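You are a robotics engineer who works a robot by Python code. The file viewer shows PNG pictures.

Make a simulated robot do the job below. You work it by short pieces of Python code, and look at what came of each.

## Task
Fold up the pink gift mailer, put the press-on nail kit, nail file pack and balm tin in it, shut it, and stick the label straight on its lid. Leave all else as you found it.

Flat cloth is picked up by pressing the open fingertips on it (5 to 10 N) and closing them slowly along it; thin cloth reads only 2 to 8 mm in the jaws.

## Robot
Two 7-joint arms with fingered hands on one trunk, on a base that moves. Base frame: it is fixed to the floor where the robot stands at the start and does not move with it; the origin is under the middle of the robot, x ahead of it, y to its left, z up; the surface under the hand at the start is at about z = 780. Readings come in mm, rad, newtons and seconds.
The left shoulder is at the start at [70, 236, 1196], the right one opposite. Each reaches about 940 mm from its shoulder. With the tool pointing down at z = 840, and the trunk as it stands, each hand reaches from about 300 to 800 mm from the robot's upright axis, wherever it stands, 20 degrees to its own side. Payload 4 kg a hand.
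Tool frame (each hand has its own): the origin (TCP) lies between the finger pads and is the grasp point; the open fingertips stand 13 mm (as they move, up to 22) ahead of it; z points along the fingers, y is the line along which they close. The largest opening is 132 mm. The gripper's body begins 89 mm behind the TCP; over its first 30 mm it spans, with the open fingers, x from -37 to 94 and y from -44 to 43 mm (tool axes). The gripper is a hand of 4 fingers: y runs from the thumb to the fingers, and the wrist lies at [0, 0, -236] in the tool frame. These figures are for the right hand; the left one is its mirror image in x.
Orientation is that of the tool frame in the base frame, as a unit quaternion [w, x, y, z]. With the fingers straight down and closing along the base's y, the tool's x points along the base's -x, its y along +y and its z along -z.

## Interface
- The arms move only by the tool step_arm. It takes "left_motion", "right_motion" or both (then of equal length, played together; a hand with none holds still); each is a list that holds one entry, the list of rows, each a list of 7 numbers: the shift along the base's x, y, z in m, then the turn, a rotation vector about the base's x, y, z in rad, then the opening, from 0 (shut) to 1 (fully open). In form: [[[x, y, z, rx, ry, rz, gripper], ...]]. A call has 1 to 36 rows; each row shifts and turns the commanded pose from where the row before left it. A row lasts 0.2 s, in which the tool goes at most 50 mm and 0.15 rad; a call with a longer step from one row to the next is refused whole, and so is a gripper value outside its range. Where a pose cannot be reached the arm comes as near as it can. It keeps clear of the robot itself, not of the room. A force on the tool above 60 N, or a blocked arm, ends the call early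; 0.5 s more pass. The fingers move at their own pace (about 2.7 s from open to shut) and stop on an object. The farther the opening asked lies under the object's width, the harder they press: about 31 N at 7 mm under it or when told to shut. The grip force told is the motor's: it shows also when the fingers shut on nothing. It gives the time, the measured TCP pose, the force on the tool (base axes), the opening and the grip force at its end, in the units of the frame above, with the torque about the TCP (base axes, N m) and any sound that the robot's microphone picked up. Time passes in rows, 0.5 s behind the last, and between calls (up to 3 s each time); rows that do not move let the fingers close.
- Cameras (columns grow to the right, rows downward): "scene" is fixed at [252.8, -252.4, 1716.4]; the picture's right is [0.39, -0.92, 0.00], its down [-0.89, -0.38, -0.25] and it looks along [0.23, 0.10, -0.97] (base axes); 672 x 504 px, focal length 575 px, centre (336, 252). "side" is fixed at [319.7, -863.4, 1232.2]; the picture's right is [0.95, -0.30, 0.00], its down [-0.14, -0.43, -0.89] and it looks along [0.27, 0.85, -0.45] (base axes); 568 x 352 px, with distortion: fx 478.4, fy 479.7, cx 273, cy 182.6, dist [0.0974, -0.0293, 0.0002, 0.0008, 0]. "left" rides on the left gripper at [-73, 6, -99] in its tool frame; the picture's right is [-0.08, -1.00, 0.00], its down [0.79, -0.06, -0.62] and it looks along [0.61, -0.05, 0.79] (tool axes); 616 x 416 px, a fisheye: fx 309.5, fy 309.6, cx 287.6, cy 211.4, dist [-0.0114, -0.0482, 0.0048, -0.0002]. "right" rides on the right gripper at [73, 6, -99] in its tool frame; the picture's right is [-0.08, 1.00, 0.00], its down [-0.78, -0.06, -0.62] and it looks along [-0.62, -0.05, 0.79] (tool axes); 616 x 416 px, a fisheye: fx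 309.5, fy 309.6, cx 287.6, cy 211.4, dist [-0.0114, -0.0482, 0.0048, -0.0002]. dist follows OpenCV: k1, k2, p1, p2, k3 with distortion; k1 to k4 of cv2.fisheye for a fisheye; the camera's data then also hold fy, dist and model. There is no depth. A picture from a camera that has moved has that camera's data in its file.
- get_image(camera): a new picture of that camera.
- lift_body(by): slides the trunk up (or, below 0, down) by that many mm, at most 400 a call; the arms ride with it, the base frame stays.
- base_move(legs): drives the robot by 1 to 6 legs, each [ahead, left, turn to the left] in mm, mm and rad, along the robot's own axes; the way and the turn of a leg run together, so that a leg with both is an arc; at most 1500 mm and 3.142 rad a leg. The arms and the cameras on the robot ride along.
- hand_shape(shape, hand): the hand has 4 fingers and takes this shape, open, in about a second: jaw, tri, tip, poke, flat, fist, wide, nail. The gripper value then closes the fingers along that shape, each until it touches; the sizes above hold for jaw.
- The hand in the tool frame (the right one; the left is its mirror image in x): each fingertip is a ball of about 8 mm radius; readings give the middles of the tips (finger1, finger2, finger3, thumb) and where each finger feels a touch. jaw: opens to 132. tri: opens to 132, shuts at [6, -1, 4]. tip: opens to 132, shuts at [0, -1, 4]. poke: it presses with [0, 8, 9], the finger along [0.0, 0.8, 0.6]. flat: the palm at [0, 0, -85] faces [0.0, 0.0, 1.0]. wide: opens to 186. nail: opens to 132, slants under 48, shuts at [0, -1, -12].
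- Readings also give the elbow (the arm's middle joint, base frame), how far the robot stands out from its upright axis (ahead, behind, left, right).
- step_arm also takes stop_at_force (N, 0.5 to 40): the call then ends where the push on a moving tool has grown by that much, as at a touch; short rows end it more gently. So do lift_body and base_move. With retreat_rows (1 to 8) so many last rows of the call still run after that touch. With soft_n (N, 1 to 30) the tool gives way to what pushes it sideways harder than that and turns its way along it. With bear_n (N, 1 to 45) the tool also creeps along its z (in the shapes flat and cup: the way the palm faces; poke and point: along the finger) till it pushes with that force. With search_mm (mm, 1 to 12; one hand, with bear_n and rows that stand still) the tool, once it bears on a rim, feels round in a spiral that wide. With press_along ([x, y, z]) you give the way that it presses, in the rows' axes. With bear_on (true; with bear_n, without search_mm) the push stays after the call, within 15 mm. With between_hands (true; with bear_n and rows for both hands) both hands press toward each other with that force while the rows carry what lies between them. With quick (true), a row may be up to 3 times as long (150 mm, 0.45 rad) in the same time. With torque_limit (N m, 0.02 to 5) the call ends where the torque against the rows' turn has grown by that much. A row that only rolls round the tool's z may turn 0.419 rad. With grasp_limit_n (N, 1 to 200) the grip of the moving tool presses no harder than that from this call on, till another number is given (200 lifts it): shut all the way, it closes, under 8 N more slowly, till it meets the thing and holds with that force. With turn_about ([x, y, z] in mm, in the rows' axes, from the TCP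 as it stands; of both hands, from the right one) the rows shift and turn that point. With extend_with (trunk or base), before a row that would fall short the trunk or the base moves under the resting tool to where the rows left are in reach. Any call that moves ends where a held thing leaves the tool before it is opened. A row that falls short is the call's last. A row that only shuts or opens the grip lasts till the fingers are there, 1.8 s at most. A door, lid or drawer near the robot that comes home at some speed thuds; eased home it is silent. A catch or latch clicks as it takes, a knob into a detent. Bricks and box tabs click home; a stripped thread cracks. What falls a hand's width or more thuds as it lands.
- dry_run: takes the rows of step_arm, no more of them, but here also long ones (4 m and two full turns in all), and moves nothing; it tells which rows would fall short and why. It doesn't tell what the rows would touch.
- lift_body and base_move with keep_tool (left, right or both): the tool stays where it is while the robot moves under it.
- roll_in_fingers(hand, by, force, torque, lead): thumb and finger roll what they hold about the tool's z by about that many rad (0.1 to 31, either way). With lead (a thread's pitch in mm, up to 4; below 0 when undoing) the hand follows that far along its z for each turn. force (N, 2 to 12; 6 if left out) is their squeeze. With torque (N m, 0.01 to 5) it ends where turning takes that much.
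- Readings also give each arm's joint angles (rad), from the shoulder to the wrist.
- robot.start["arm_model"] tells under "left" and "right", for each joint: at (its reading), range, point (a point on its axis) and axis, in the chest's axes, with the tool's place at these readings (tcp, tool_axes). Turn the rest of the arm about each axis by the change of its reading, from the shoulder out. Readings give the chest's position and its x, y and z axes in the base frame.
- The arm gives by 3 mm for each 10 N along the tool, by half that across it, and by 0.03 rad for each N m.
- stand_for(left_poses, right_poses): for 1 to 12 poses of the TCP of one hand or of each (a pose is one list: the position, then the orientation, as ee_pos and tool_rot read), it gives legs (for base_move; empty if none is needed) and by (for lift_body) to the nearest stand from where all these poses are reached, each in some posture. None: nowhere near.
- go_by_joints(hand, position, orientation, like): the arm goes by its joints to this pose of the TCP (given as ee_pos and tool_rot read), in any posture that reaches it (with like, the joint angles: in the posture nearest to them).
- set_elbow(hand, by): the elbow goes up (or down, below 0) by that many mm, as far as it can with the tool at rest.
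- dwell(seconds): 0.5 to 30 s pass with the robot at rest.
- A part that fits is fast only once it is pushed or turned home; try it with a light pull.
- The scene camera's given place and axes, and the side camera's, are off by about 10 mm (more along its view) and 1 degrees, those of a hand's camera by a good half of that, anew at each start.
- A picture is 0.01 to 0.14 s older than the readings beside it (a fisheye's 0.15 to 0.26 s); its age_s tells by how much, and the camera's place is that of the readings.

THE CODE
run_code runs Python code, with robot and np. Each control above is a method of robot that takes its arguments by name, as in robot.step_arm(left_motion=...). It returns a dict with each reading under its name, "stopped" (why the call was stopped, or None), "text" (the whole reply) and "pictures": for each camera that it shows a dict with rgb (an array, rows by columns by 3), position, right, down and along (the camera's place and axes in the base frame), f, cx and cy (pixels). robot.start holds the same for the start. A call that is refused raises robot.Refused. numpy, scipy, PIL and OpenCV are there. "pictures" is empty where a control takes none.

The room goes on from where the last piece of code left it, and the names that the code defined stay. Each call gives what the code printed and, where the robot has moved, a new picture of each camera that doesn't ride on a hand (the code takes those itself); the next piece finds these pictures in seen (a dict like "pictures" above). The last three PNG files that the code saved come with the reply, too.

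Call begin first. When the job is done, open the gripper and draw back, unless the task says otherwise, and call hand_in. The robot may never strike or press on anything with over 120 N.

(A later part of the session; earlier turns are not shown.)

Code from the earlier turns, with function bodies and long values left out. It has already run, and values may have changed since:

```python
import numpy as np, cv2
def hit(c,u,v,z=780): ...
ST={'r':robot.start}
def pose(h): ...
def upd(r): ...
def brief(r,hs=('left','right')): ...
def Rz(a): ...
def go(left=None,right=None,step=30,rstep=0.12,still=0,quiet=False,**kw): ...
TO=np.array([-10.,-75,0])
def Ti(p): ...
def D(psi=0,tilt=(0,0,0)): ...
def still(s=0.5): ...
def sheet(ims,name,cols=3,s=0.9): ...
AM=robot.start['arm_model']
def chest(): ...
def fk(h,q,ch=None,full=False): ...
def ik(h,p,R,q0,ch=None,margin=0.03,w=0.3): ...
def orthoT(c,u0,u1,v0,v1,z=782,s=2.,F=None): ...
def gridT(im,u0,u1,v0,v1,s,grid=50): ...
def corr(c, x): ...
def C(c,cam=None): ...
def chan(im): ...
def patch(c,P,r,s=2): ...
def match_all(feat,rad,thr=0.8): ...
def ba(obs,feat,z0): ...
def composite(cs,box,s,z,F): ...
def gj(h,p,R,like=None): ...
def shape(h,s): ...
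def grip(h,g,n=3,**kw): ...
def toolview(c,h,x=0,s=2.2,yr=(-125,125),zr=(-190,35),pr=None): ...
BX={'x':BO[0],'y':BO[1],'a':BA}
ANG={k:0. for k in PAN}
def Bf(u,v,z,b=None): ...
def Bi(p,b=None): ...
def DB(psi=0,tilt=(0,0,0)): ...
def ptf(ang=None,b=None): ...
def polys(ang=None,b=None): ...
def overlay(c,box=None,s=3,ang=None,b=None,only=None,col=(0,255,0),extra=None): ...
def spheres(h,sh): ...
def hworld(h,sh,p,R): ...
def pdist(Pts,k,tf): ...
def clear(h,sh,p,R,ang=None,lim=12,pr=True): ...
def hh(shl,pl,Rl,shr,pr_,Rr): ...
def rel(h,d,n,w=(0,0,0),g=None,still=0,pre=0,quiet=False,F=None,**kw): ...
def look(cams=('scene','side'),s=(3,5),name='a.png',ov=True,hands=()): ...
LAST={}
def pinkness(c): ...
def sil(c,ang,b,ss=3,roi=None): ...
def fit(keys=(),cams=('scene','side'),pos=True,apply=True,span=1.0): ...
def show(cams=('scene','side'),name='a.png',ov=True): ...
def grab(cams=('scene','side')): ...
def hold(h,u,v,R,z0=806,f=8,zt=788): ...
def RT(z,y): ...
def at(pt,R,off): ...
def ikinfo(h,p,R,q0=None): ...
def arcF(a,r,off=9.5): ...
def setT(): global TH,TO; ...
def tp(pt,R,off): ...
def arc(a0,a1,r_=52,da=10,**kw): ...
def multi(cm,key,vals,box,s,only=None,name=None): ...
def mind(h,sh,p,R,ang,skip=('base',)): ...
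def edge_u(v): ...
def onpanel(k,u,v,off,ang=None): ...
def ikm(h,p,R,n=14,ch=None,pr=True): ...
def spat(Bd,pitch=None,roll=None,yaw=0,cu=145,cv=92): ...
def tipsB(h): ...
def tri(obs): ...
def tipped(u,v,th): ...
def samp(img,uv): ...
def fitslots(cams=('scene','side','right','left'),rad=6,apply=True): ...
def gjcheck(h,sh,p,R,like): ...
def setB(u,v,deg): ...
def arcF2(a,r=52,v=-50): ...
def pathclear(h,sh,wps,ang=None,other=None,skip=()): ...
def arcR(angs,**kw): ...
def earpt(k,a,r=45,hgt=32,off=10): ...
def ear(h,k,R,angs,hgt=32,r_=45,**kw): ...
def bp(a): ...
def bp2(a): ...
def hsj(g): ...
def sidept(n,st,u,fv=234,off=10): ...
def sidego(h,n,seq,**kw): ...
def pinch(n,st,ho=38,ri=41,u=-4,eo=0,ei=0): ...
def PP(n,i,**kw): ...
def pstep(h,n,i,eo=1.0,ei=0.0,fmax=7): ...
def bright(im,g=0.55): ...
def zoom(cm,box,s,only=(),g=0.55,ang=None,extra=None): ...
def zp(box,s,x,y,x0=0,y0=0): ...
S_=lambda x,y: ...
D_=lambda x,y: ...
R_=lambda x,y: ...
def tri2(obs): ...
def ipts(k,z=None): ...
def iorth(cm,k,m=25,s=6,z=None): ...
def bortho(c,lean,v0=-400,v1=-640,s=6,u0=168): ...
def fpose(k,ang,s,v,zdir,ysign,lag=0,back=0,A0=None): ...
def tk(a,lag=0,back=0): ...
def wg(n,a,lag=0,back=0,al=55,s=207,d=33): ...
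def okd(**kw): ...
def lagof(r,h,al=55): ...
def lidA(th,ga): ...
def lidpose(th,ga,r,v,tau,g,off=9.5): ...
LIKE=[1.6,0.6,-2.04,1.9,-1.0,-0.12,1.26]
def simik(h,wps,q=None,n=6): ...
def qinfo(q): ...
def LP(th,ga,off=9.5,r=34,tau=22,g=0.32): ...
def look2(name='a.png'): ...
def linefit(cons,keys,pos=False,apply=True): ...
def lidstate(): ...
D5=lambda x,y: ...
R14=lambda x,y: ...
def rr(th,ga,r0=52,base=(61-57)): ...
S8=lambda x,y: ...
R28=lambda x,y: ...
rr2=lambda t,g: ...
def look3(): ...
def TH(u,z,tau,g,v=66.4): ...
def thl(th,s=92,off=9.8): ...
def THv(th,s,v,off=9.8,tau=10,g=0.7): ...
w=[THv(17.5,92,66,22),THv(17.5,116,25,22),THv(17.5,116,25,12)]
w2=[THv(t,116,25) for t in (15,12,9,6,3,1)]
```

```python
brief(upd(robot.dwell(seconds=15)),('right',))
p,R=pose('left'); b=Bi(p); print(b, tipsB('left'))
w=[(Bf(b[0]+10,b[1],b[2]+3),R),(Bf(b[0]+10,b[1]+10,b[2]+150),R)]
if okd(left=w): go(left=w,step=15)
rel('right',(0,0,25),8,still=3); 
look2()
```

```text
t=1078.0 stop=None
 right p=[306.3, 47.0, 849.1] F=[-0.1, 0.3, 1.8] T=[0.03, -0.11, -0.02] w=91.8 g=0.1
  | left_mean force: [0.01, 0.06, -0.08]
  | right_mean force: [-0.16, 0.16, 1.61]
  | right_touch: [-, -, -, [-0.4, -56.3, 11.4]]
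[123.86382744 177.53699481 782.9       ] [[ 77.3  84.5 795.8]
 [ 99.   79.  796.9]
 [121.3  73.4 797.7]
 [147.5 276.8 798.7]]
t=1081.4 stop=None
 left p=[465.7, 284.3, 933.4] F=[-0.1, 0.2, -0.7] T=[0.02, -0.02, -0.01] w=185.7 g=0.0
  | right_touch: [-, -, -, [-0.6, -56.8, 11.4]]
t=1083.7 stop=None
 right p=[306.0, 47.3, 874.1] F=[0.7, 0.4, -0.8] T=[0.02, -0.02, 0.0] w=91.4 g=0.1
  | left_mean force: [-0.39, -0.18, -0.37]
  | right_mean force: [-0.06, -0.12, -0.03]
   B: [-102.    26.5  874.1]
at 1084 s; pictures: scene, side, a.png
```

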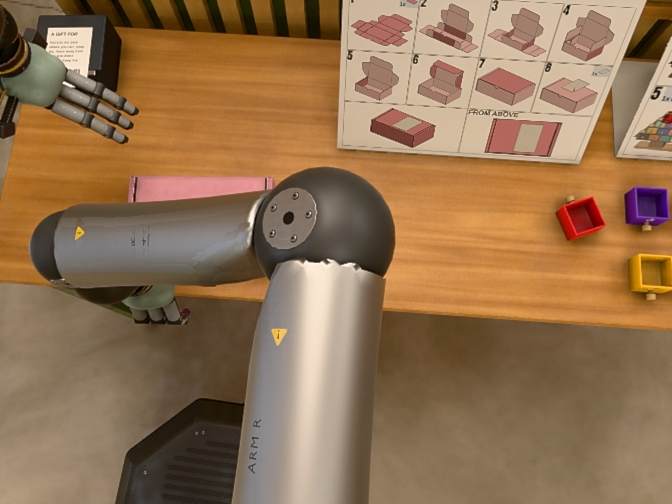

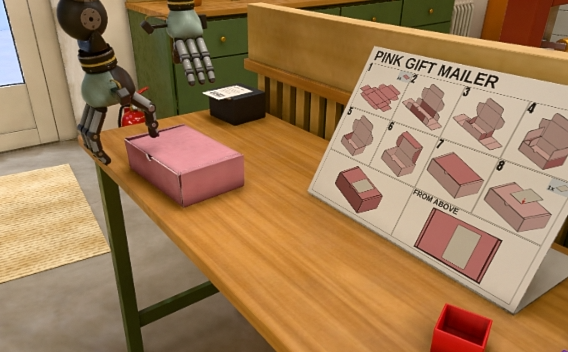

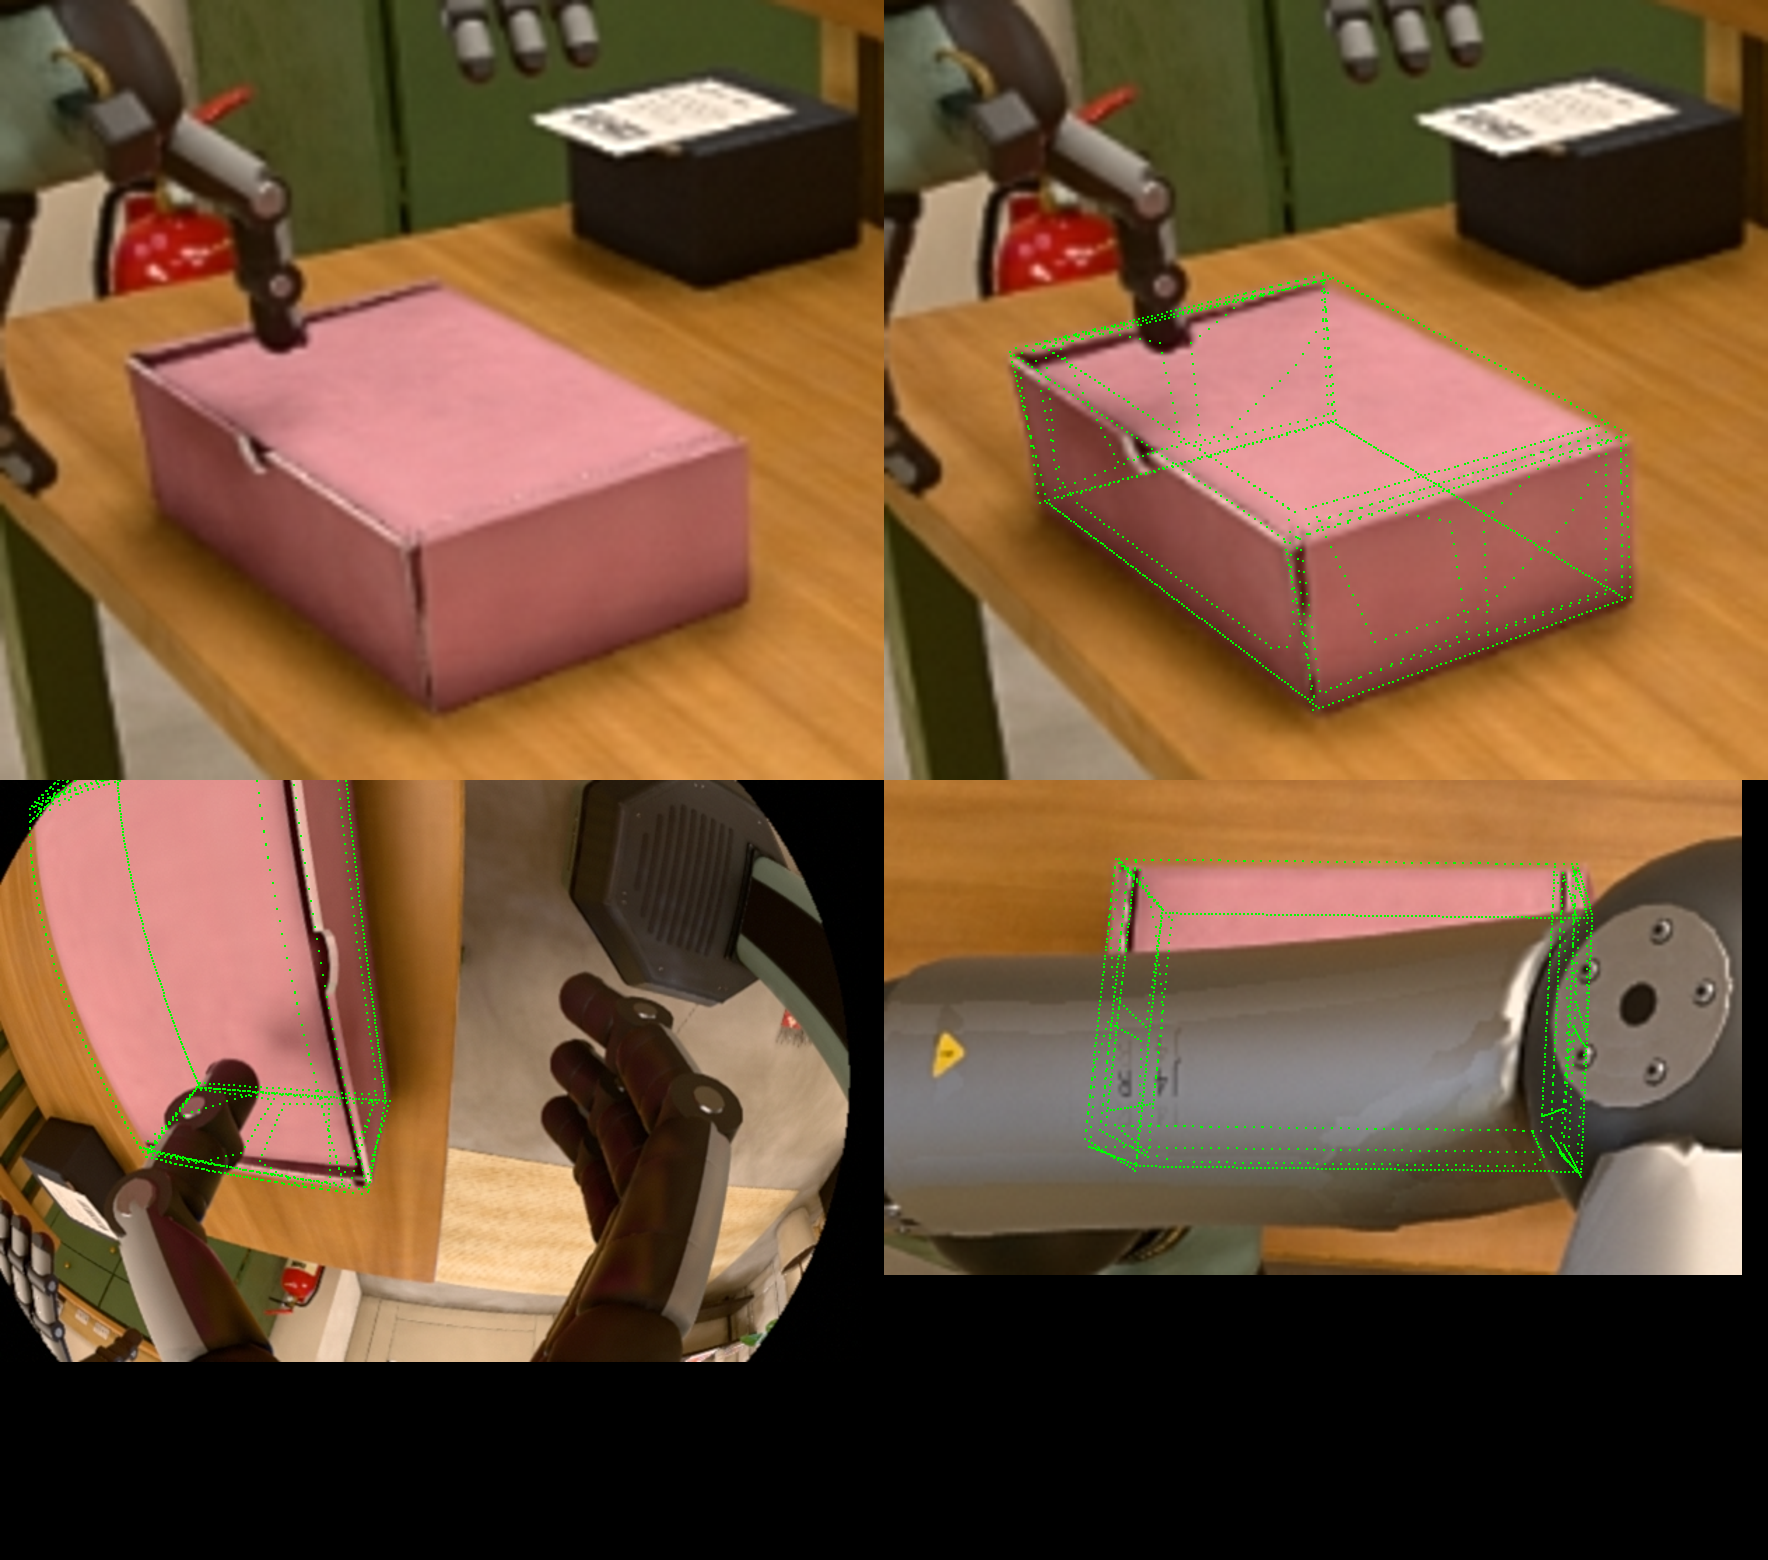

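```python
ANG.update(lidA(-2,88))
p,R=pose('right'); b=Bi(p)
w=[(Bf(b[0],b[1],980),R),(Bf(-110,-150,1020),DB(np.pi/4)),(Bf(-110,-330,1020),DB(0))]
if okd(right=w): go(right=w,step=30)
print(ST['r']['right_joint angles'] if 'right_joint angles' in ST['r'] else [k for k in ST['r']])
grab(('scene','side','left','right'))
sheet([zoom('scene',(20,0,340,300),3,only=()),zoom('scene',(330,0,620,170),3.2,only=()),zoom('left',None,1.5,only=()),zoom('right',None,1.5,only=())],'a.png',cols=2,s=1)
```

```text
t=1088.5 stop=None
 right p=[432.3, -286.9, 1019.8] F=[-0.2, 0.1, -0.3] T=[-0.01, 0.01, -0.01] w=91.4 g=0.1
[2.049, 0.958, -2.159, 1.916, -1.312, 0.183, 0.784]
at 1088 s; pictures: scene, side, a.png
```

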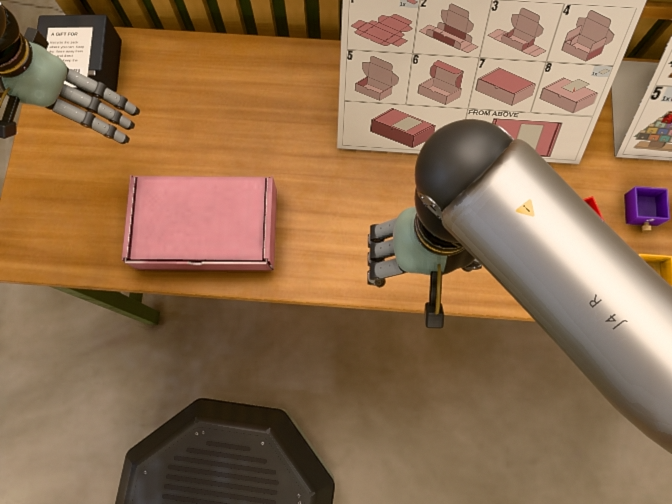

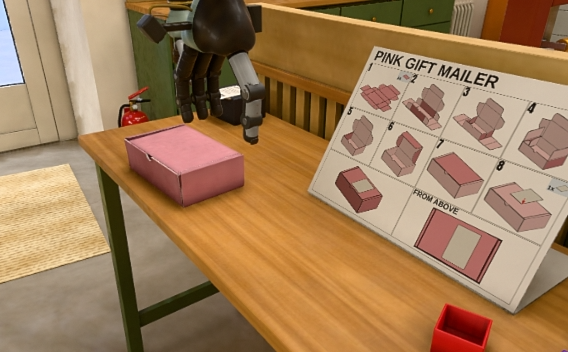

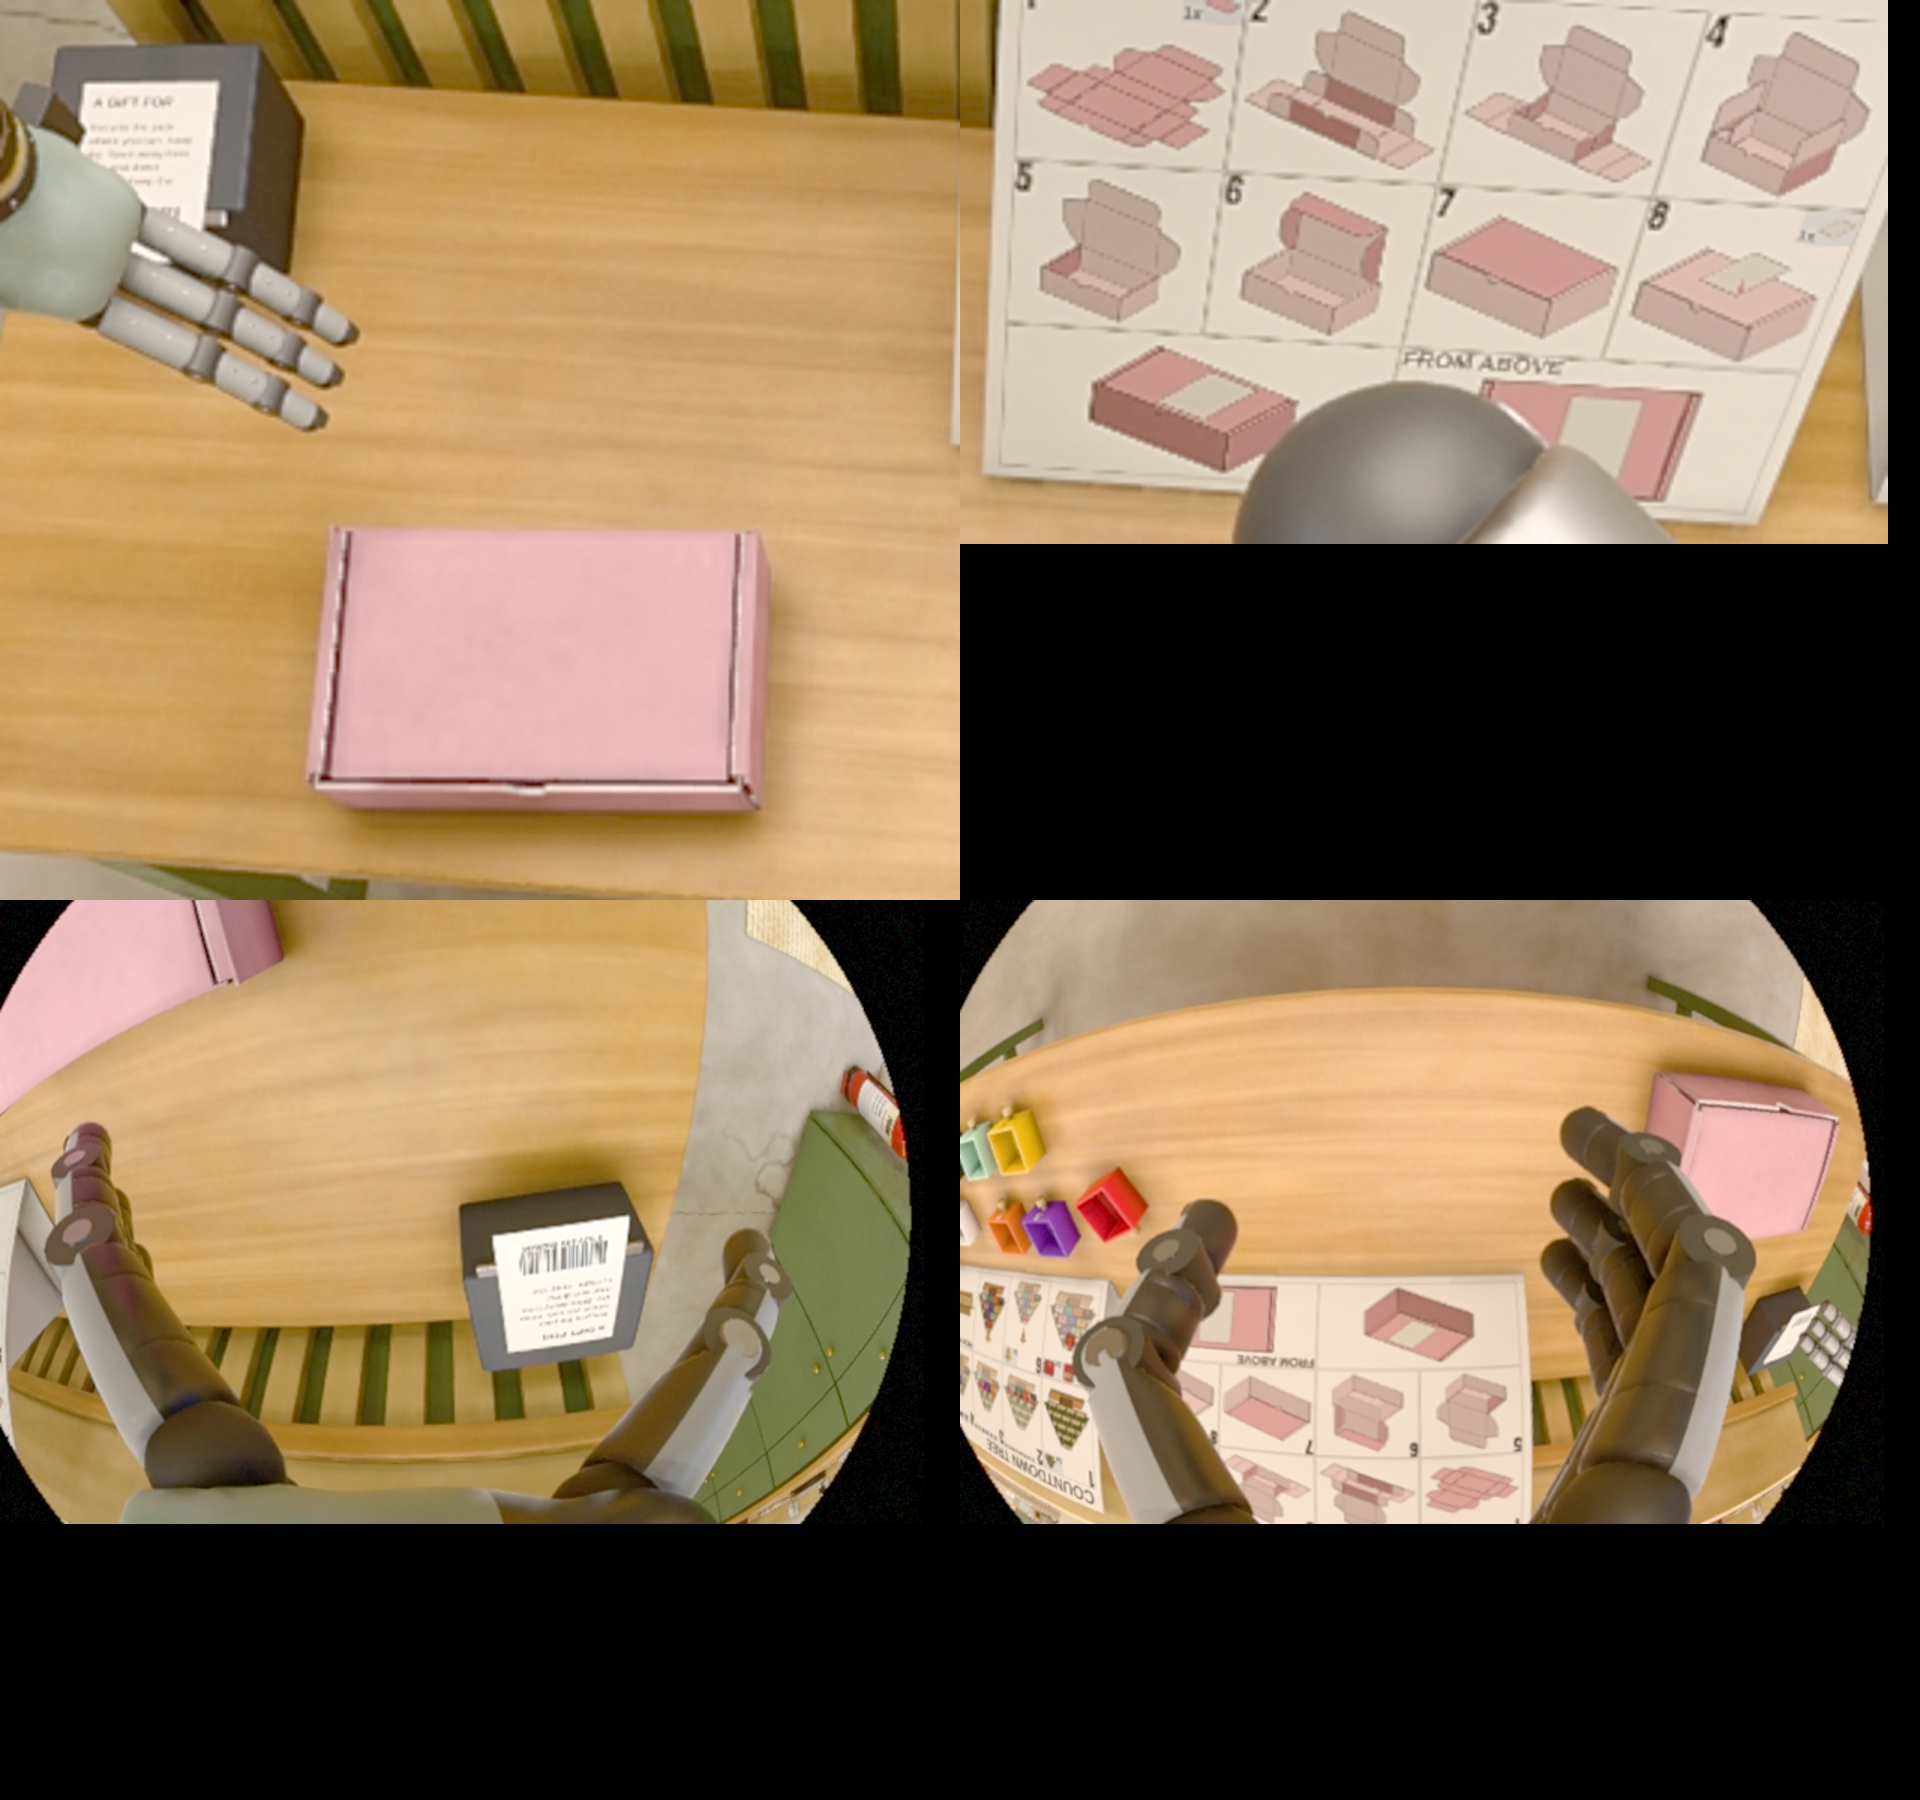

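```python
print({k:v for k,v in ST['r'].items() if k not in('pictures','text')})
sheet([zoom('left',(290,170,450,330),5.5,g=1.0,only=())],'a.png',cols=1,s=1)
```

```text
{'stopped': None, 'time': 1088.5, 'left_ee_pos': [465.4, 283.6, 934.3], 'left_tool_rot': [0.0, 0.997, 0.07, 0.015], 'left_force': [-0.4, -0.3, -0.2], 'left_ft_torque': [0.02, -0.02, 0.0], 'left_width': 185.7, 'left_gripper_force': 0.0, 'left_shape': 'wide', 'left_fingertips': [[-22.4, 101.6, -13.2], [0.0, 101.7, -13.6], [23.0, 101.8, -13.7], [-0.5, -102.0, -16.2]], 'left_joint angles': [1.676, 0.332, -2.098, 1.035, -1.157, 0.314, 0.627], 'left_elbow': [178.4, 323.9, 1336.3], 'right_ee_pos': [432.3, -286.9, 1019.8], 'right_tool_rot': [-0.002, -0.189, 0.982, -0.004], 'right_force': [-0.2, 0.1, -0.3], 'right_ft_torque': [-0.01, 0.01, -0.01], 'right_width': 91.4, 'right_gripper_force': 0.1, 'right_shape': 'jaw', 'right_fingertips': [[23.2, 53.8, 5.7], [0.4, 53.8, 5.7], [-22.8, 54.4, 5.1], [-0.1, -56.3, 3.0]], 'right_joint angles': [2.049, 0.958, -2.159, 1.916, -1.312, 0.183, 0.784], 'right_elbow': [266.8, -511.5, 1403.3], 'trunk travel left (down, up)': [-794.0, 146.0], 'robot x, y, heading': [-127.9, -95.9, 0.261], 'stands out': [722.0, 288.0, 406.0, 588.0], 'chest position': [-123.8, -91.5, 1315.2], 'chest axes': [[0.966, 0.2586, -0.0041], [-0.2586, 0.966, 0.0007], [0.0041, 0.0004, 1.0]], 'arm_model': {'left': {'at': [1.96664, 0.21101, -1.90695, 1.77727, -1.24756, 0.32585, -1.5872], 'range': [[-1.15192, 2.96706], [-0.40143, 2.56563], [-2.56563, 2.56563], [0.03491, 2.51327], [-1.46608, 1.46608], [-2.00713, 2.00713], [-3.00197, 3.00197]], 'point': [[65.8, 163.8, 0.3], [65.8, 237.1, 0.2], [159.7, 258.9, 39.8], [388.5, 281.0, 125.1], [451.5, 16.2, 51.6], [477.1, 16.5, -22.6], [477.4, 16.5, -77.6]], 'axis': [[0.0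, -1.0, 0.0013], [-0.3889, 0.0012, 0.9213], [-0.9009, -0.2099, -0.38], [0.3035, 0.3213, -0.897], [-0.9454, -0.0161, -0.3256], [-0.0165, 0.9999, -0.0015], [-0.0058, 0.0014, 1.0]], 'slides': [False, False, False, False, False, False, False], 'tcp': [478.4, 16.2, -259.0], 'tool_axes': [[-1.0, -0.0002, -0.0058], [-0.0002, 1.0, -0.0014], [0.0058, -0.0014, -1.0]]}, 'right': {'at': [-0.5599, 2.33106, 0.33824, 1.93487, -0.9978, 0.45309, 0.84614], 'range': [[-1.15192, 2.96706], [-0.40143, 2.56563], [-2.56563, 2.56563], [0.03491, 2.51327], [-1.46608, 1.46608], [-2.00713, 2.00713], [-3.00197, 3.00197]], 'point': [[65.8, -160.7, 0.7], [65.8, -234.0, 0.8], [103.7, -309.4, 61.9], [221.3, -478.3, 195.1], [449.0, -364.9, 73.5], [475.2, -387.8, 3.2], [475.5, -387.9, -51.8]], 'axis': [[0.0, -1.0, 0.0013], [-0.8491, 0.0007, 0.5282], [0.3639, -0.7239, 0.586], [0.0793, 0.651, 0.7549], [0.6706, -0.5952, 0.4428], [0.6627, 0.7488, 0.0028], [0.006, -0.0016, -1.0]], 'slides': [False, False, False, False, False, False, False], 'tcp': [476.6, -388.2, -233.2], 'tool_axes': [[-1.0, -0.0001, -0.006], [-0.0001, 1.0, -0.0016], [0.006, -0.0016, -1.0]]}}, "left joints allow a turn about the tool's z of": [3.84, -2.618], "right joints allow a turn about the tool's z of": [2.269, -3.84], 'left_mean force': [-0.39, -0.18, -0.37], 'right_mean force': [-0.06, -0.12, -0.03], 'right hand out of reach, approached as far as the arm can': 'row 9 (row 9: the arm is stretched; short by 4.0 mm and 0.122 rad)', 'left_touch': [[-29.0, 105.4, -11.6], None, None, None], 'stopped in row 10 (left hand)': "the force on the tool changed by as much as was asked; the commanded pose now lies on the row's line, as far along as the tool got", 'left_still pressing with': 20, 'stopped in row 8 (left hand)': "the force on the tool changed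 by as much as was asked; the commanded pose now lies on the row's line, as far along as the tool got", 'stopped in row 7 (left hand)': "the force on the tool changed by as much as was asked; the commanded pose now lies on the row's line, as far along as the tool got", 'right_touch': [None, None, None, [-0.6, -56.8, 11.4]], 'right_still pressing with': 18, 'stopped in row 11 (right hand)': "the force on the tool changed by as much as was asked; the commanded pose now lies on the row's line, as far along as the tool got", 'stopped in row 8 (right hand)': "the force on the tool changed by as much as was asked; the commanded pose now lies on the row's line, as far along as the tool got", 'stopped in row 14 (right hand)': "the force on the tool changed by as much as was asked; the commanded pose now lies on the row's line, as far along as the tool got", 'stopped in row 3 (left hand)': 'the held thing left the tool; the commanded pose is now the measured one', 'heard': 'click, click', 'stopped in row 12 (right hand)': "the force on the tool changed by as much as was asked; the commanded pose now lies on the row's line, as far along as the tool got", 'stopped in row 10 (right hand)': "the force on the tool changed by as much as was asked; the commanded pose now lies on the row's line, as far along as the tool got", 'left hand out of reach, approached as far as the arm can': 'row 1', 'stopped in row 6 (right hand)': "the force on the tool changed by as much as was asked; the commanded pose now lies on the row's line, as far along as the tool got", 'stopped in row 9 (right hand)': "the force on the tool changed by as much as was asked; the commanded pose now lies on the row's line, as far along as the tool got"}
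at 1088 s; pictures: a.png
```

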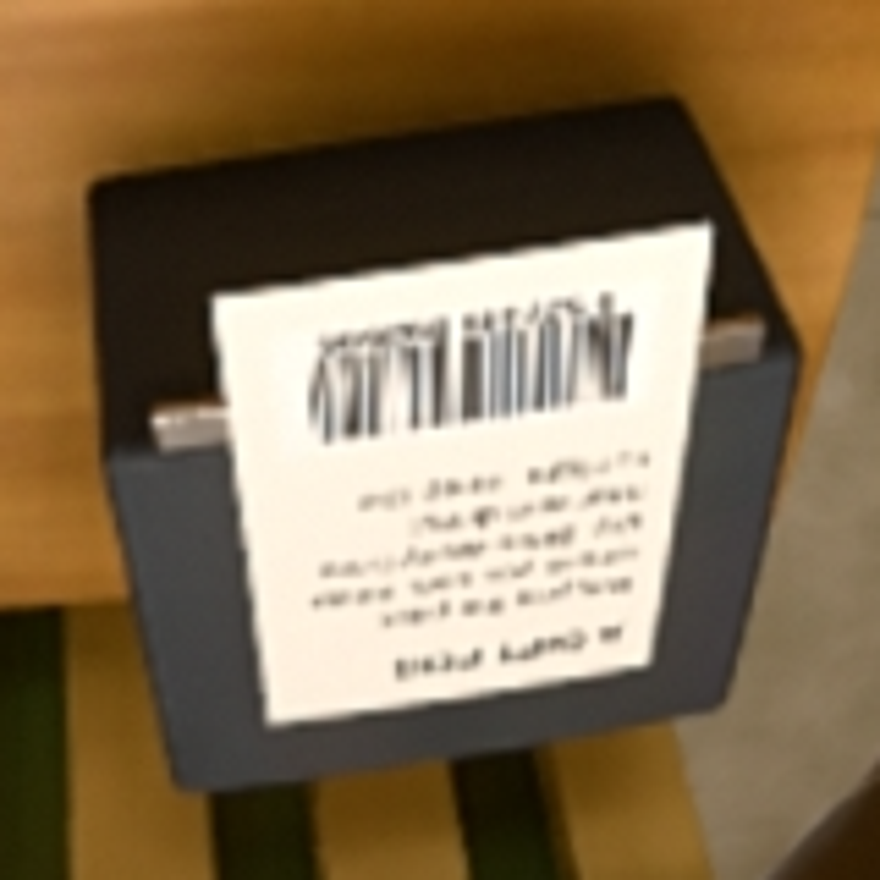

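```python
cl=LAST['left']
L55=lambda x,y:zp((290,170),5.5,x,y)
for z in (852,855,858):
    print(z,[Bi(hit(cl,*L55(*q),z=z))[:2].round(1).tolist() for q in [(212,297),(713,222),(650,667),(269,725),(152,410),(765,316),(108,460),(800,360)]])
print([Bi(hit(cl,*L55(*q),z=780))[:2].round(1).tolist() for q in [(88,185),(680,97)]])
```

```text
852 [[225.3, 201.4], [223.4, 279.1], [341.8, 282.0], [343.0, 203.6], [247.9, 189.9], [245.3, 290.9], [258.4, 181.6], [257.0, 299.2]]
855 [[222.6, 201.4], [220.7, 277.9], [337.1, 280.7], [338.3, 203.5], [244.8, 190.1], [242.2, 289.5], [255.1, 181.9], [253.7, 297.6]]
858 [[219.8, 201.4], [217.9, 276.6], [332.5, 279.4], [333.6, 203.5], [241.6, 190.3], [239.1, 288.0], [251.8, 182.2], [250.4, 296.0]]
[[258.6, 180.5], [255.3, 299.1]]
at 1088 s; pictures: none, as the robot has not moved
```

```python
def FW(tau,under='thumb',yaw=0):
    psi=-np.pi/2 if under=='thumb' else np.pi/2
    return Rz(np.radians(yaw))*DB(psi,(0,-np.radians(90-tau),0))
R=FW(10); print((Rz(-BX['a'])*R).as_matrix().round(2))
rng=np.random.default_rng(0); rg=np.array(AM['left']['range'])
def sols(h,p,R,ch=None,n=14):
    out=[]
    for i in range(n):
        q,e=ik(h,p,R,np.array(LIKE) if i==0 else rng.uniform(rg[:,0],rg[:,1]),ch=ch,w=0.05)
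        if e<1:
            pts=fk(h,q,ch,full=True)[2]; mg=np.minimum(q-rg[:,0],rg[:,1]-q).min()
            out.append((round(mg,2),q.round(2).tolist(),Ti(pts[3]).round().tolist()))
    return sorted(out,reverse=True)
cp,ca=chest()
for dz in (0,-120):
  for un in ('thumb','fingers'):
    for nm,p,R in (('pick',Bf(226,239.5,856),FW(8,un,1.3)),('place',Bf(-52,-20,886),FW(20,un))):
        s=sols('left',p,R,(cp+np.array([0,0,dz]),ca)); print(dz,un,nm,len(s))
        for x in s[:3]: print('    ',x)
```

```text
[[ 0.    0.17  0.98]
 [ 1.    0.   -0.  ]
 [-0.    0.98 -0.17]]
Traceback (most recent call last):
  File "code168", line 18, in <module>
    s=sols('left',p,R,(cp+np.array([0,0,dz]),ca)); print(dz,un,nm,len(s))
  File "code168", line 12, in sols
    out.append((round(mg,2),q.round(2).tolist(),Ti(pts[3]).round().tolist()))
                                                ~~^^^^^^^^
  File "code7", line 5, in Ti
    def Ti(p): return Rz(-TH).apply(np.asarray(p,float)-TO)
                         ^^^
TypeError: bad operand type for unary -: 'function'
at 1088 s; pictures: none, as the robot has not moved
```

```python
THUMB=TH; TH=0.262
print(TO, Ti(Bf(0,0,780)))
for dz in (0,-120):
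  for un in ('thumb','fingers'):
    for nm,p,R in (('pick',Bf(226,239.5,856),FW(8,un,1.3)),('place',Bf(-52,-20,886),FW(20,un))):
        s=sols('left',p,R,(cp+np.array([0,0,dz]),ca)); print(dz,un,nm,len(s))
        for x in s[:3]: print('    ',x)
```

```text
[-128.2  -96.     0. ] [560.99433186  12.02511053 780.        ]
0 thumb pick 5
     (np.float64(0.69), [0.57, 0.48, -1.25, 1.07, 0.78, -0.37, 0.99], [253.0, 375.0, 1050.0])
     (np.float64(0.67), [0.6, 0.49, -1.32, 1.07, 0.8, -0.41, 1.03], [259.0, 378.0, 1056.0])
     (np.float64(0.52), [0.96, 0.51, -2.05, 1.05, 0.85, -0.77, 1.53], [322.0, 385.0, 1121.0])
0 thumb place 4
     (np.float64(0.21), [-0.21, -0.19, -0.83, 1.68, 0.98, -0.17, -0.26], [21.0, 150.0, 982.0])
     (np.float64(0.2), [1.18, 0.09, -2.21, 1.76, -0.08, -1.81, 2.33], [385.0, 245.0, 1164.0])
     (np.float64(0.2), [1.15, 0.1, -2.15, 1.75, -0.23, -1.81, 2.42], [382.0, 249.0, 1156.0])
0 fingers pick 6
     (np.float64(0.61), [0.81, 0.52, -1.76, 1.05, 0.86, -0.62, -1.82], [297.0, 387.0, 1094.0])
     (np.float64(0.41), [0.33, 0.31, -0.63, 1.12, 0.55, -0.12, -2.59], [204.0, 327.0, 1005.0])
     (np.float64(0.21), [0.26, 0.19, -0.39, 1.15, 0.41, -0.04, -2.79], [189.0, 295.0, 992.0])
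0 fingers place 8
     (np.float64(0.19), [1.12, 0.11, -2.1, 1.75, -0.37, -1.81, -0.63], [378.0, 253.0, 1149.0])
     (np.float64(0.17), [1.04, 0.13, -1.96, 1.72, -0.71, -1.84, -0.43], [365.0, 256.0, 1127.0])
     (np.float64(0.11), [0.92, 0.12, -1.79, 1.67, -1.08, -1.9, -0.2], [345.0, 252.0, 1099.0])
-120 thumb pick 8
     (np.float64(0.89), [0.35, 0.48, -0.68, 1.52, 0.56, -0.46, 0.52], [204.0, 384.0, 907.0])
     (np.float64(0.77), [0.28, 0.37, -0.49, 1.53, 0.47, -0.41, 0.38], [188.0, 352.0, 886.0])
     (np.float64(0.65), [1.08, 0.73, -1.88, 1.49, 0.82, -0.85, 1.26], [311.0, 451.0, 1055.0])
-120 thumb place 9
     (np.float64(0.07), [1.28, 0.2, -2.02, 2.04, 0.05, -1.93, 2.01], [399.0, 282.0, 1084.0])
     (np.float64(0.06), [1.12, 0.25, -1.81, 2.03, -0.35, -1.94, 2.19], [378.0, 297.0, 1040.0])
     (np.float64(0.04), [1.0, 0.26, -1.65, 2.02, -0.63, -1.97, 2.31], [359.0, 298.0, 1007.0])
-120 fingers pick 10
     (np.float64(0.7), [0.62, 0.68, -1.16, 1.5, 0.72, -0.62, -2.3], [249.0, 435.0, 966.0])
     (np.float64(0.65), [1.02, 0.74, -1.79, 1.49, 0.81, -0.82, -1.93], [304.0, 451.0, 1044.0])
     (np.float64(0.52), [0.45, 0.58, -0.88, 1.51, 0.64, -0.53, -2.48], [222.0, 410.0, 931.0])
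-120 fingers place 6
     (np.float64(0.14), [-0.16, -0.26, -0.94, 1.97, 1.19, -0.32, 2.53], [37.0, 126.0, 868.0])
     (np.float64(0.07), [1.17, 0.24, -1.87, 2.03, -0.24, -1.94, -1.0], [385.0, 294.0, 1052.0])
     (np.float64(0.07), [1.15, 0.25, -1.84, 2.03, -0.28, -1.94, -0.99], [382.0, 295.0, 1047.0])
at 1088 s; pictures: none, as the robot has not moved
```

```python
p,R=pose('left'); b=Bi(p)
w=[(Bf(90,220,1010),R)]
if okd(left=w): go(left=w,step=25)
shape('left','jaw'); grip('left',0.2,n=3)
Pq=Bf(130,239.5,1000); Rq=FW(25,'thumb',1.3)
q1=gjcheck('left',hsj(0.2),Pq,Rq,[0.9,0.5,-1.8,1.5,0.8,-0.75,1.3])
print(fk('left',q1,full=True)[2][[3,4]].round(), Bi(fk('left',q1,full=True)[2][3]).round())
```

```text
t=1090.3 stop=None
 left p=[411.5, 299.6, 1009.9] F=[-0.2, 0.0, -0.2] T=[0.0, 0.0, 0.0] w=185.7 g=0.0
left jaw [[-22.8, 73.6, 6.0], [0.2, 74.8, 5.9], [23.0, 74.3, 5.3], [0.4, -75.5, 4.2]] 131.9
[ 1.836  0.548 -2.018  1.382 -1.283  0.258  0.703] [ 0.75  0.96 -1.28  1.99  0.35 -1.09  1.17] 0.0
[  88.  224. 1011.] 172; [101. 183. 975.] 121; [110. 142. 952.] 87; [119. 108. 942.] 79; [128.  85. 944.] 87; [137.  76. 954.] 99; [145.  83. 967.] 104; [151. 105. 981.] 111; [152. 141. 992.] 123; [145. 187. 999.] 140; [ 130.  239. 1000.] 163; 
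[[ -39.  455. 1158.]
 [ 179.  288. 1091.]] [-270.  533. 1158.]
at 1095 s; pictures: scene, side
```

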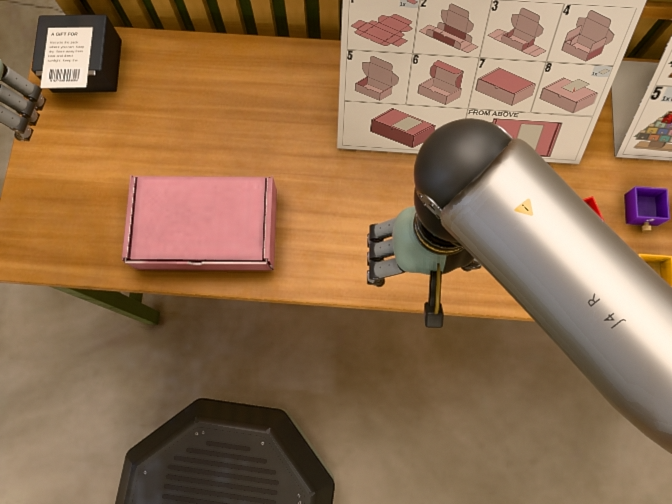

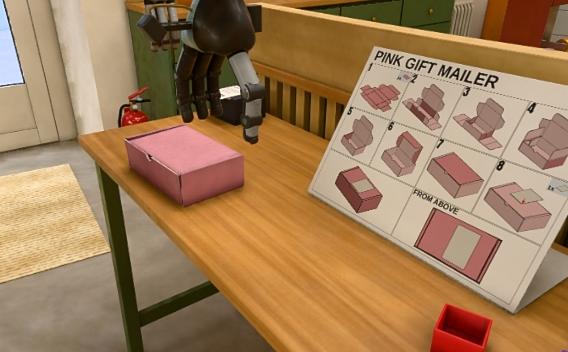

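```python
w=[(Bf(-250,-280,1000),DB(0))]
if okd(right=w): go(right=w,step=30)
gj('left',Pq,Rq,like=q1)
w=[(Bf(150,239.5,930),FW(15,'thumb',1.3))]
if okd(left=w): go(left=w,step=15,still=2)
print(ST['r']['left_joint angles'],ST['r']['left_fingertips'])
grab(('scene','side','left'))
sheet([zoom('left',None,1.5,g=0.9),zoom('side',(60,0,300,170),4,g=0.9)],'a.png',cols=2,s=1)
```

```text
t=1096.9 stop=None
 right p=[284.1, -293.8, 1000.7] F=[-0.3, -0.1, -0.7] T=[0.04, -0.01, -0.02] w=91.4 g=0.0
t=1100.1 stop=None
 left p=[442.2, 330.2, 1000.2] F=[-0.3, 0.4, -0.4] T=[0.0, 0.02, 0.0] w=25.5 g=0.1
[0.723, 0.969, -1.257, 2.002, 0.368, -1.086, 1.143]
t=1102.2 stop=None
 left p=[459.2, 340.7, 930.6] F=[-0.1, -0.2, -0.4] T=[0.02, 0.02, 0.0] w=25.5 g=0.0
  | left_mean force: [0.5, 0.25, -0.26]
  | right_mean force: [0.2, -0.05, -0.23]
[0.675, 0.815, -1.461, 1.7, 0.846, -0.798, 0.923] [[-22.7, 20.6, 5.3], [-0.1, 21.0, 5.1], [23.0, 21.4, 5.4], [-0.4, -23.6, 4.0]]
at 1102 s; pictures: scene, side, a.png
```

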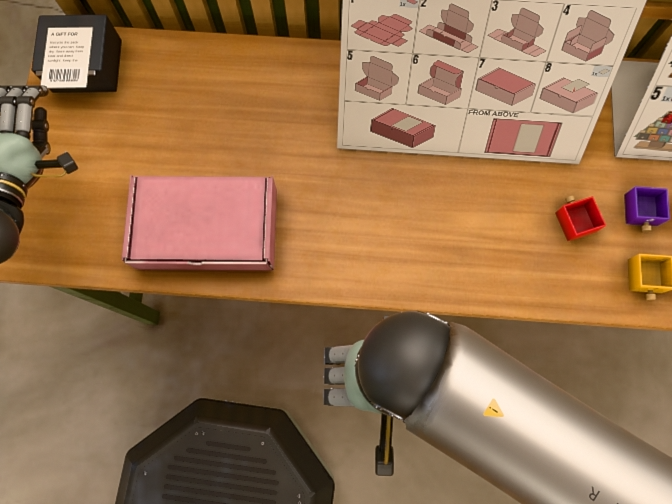

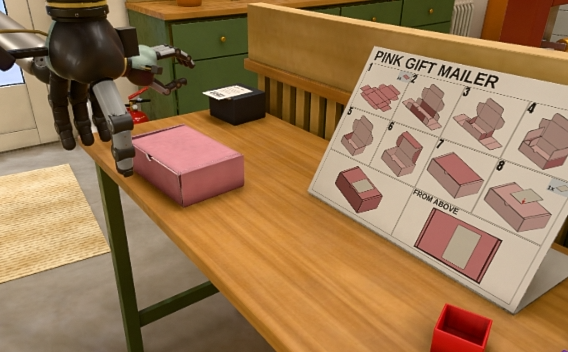

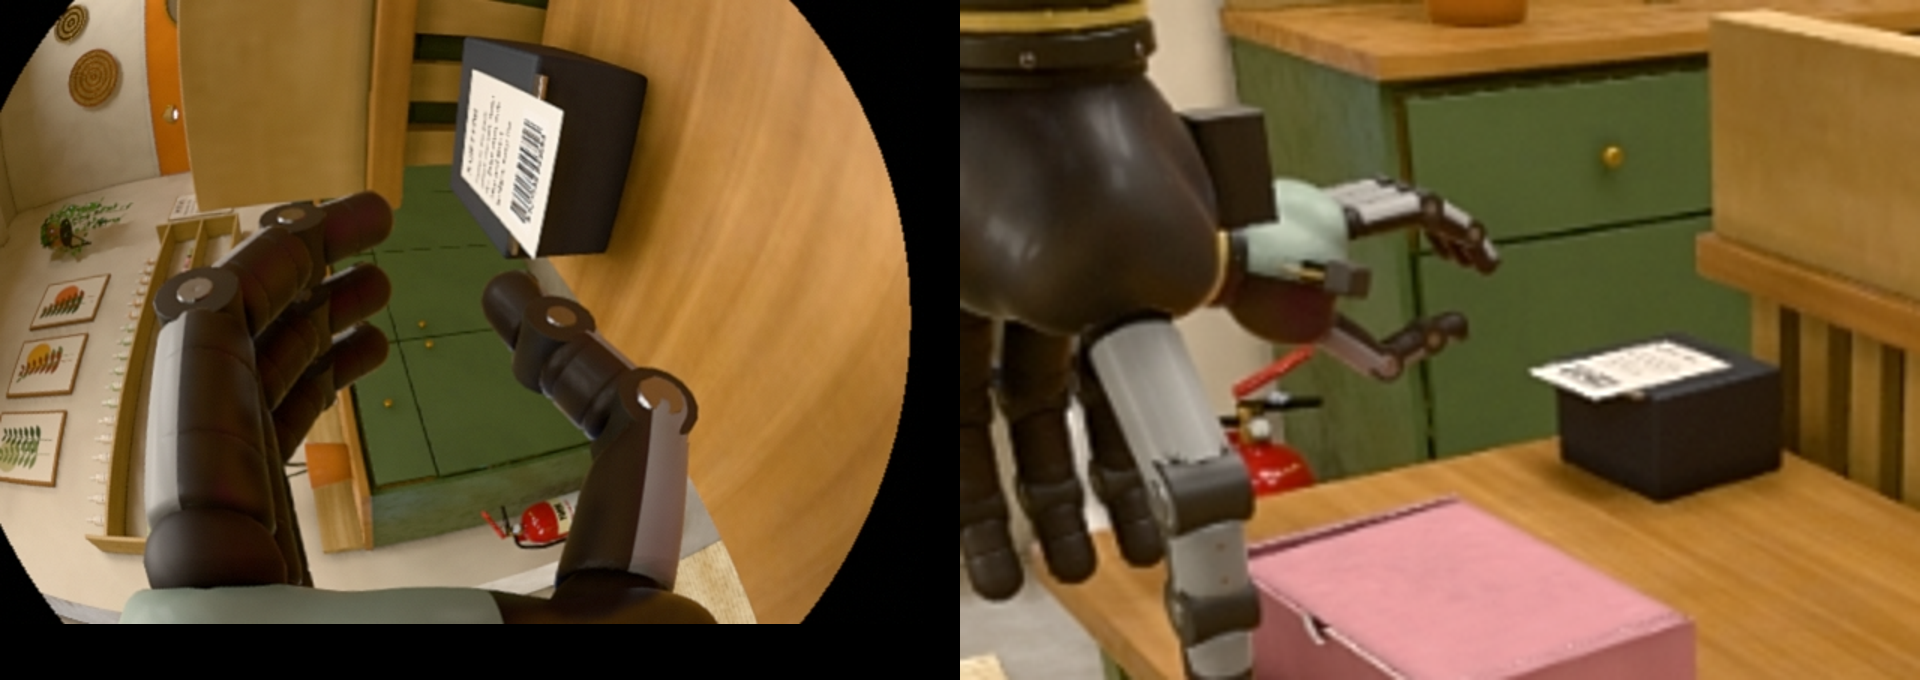

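```python
cl2=LAST['left']; csc=LAST['scene']; csd=LAST['side']
w=[(Bf(180,239.5,863),FW(8,'thumb',1.3))]
print(clear('left',hsj(0.2),*w[0],lim=60))
if okd(left=w): go(left=w,step=8,still=2,stop_at_force=5)
print(ST['r']['left_joint angles'],tipsB('left'))
grab(('scene','side','left'))
cl3=LAST['left']
sheet([overlay(cl2,(280,20,440,190),5,only=()),overlay(cl3,(190,20,400,260),4,only=()),overlay(csc,(25,5,125,105),8,only=()),overlay(csd,(195,75,275,130),10,only=())],'a.png',cols=2,s=1)
```

```text
{'B': (39.0, 'cam'), 'lid': (46.1, 'cam'), 'BL': (40.8, 'cam'), 'WL': (46.3, 'cam'), 'OL': (38.2, 'cam'), 'SL': (38.9, 'cam'), 'IL': (44.1, 'cam'), 'tbl': (27.6, 'th.1')}
{'B': (39.0, 'cam'), 'lid': (46.1, 'cam'), 'BL': (40.8, 'cam'), 'WL': (46.3, 'cam'), 'OL': (38.2, 'cam'), 'SL': (38.9, 'cam'), 'IL': (44.1, 'cam'), 'tbl': (27.6, 'th.1')}
t=1105.8 stop=None
 left p=[487.7, 350.0, 861.2] F=[-0.2, 0.4, -1.1] T=[-0.02, 0.01, 0.0] w=25.5 g=0.1
  | left_mean force: [0.06, -0.2, 0.1]
  | right_mean force: [0.57, 0.06, -0.08]
[0.623, 0.6, -1.503, 1.264, 0.955, -0.546, 1.023] [[188.4 216.8 880.9]
 [187.7 239.3 881.3]
 [187.4 262.5 881.6]
 [180.4 238.8 837.3]]
at 1106 s; pictures: scene, side, a.png
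```

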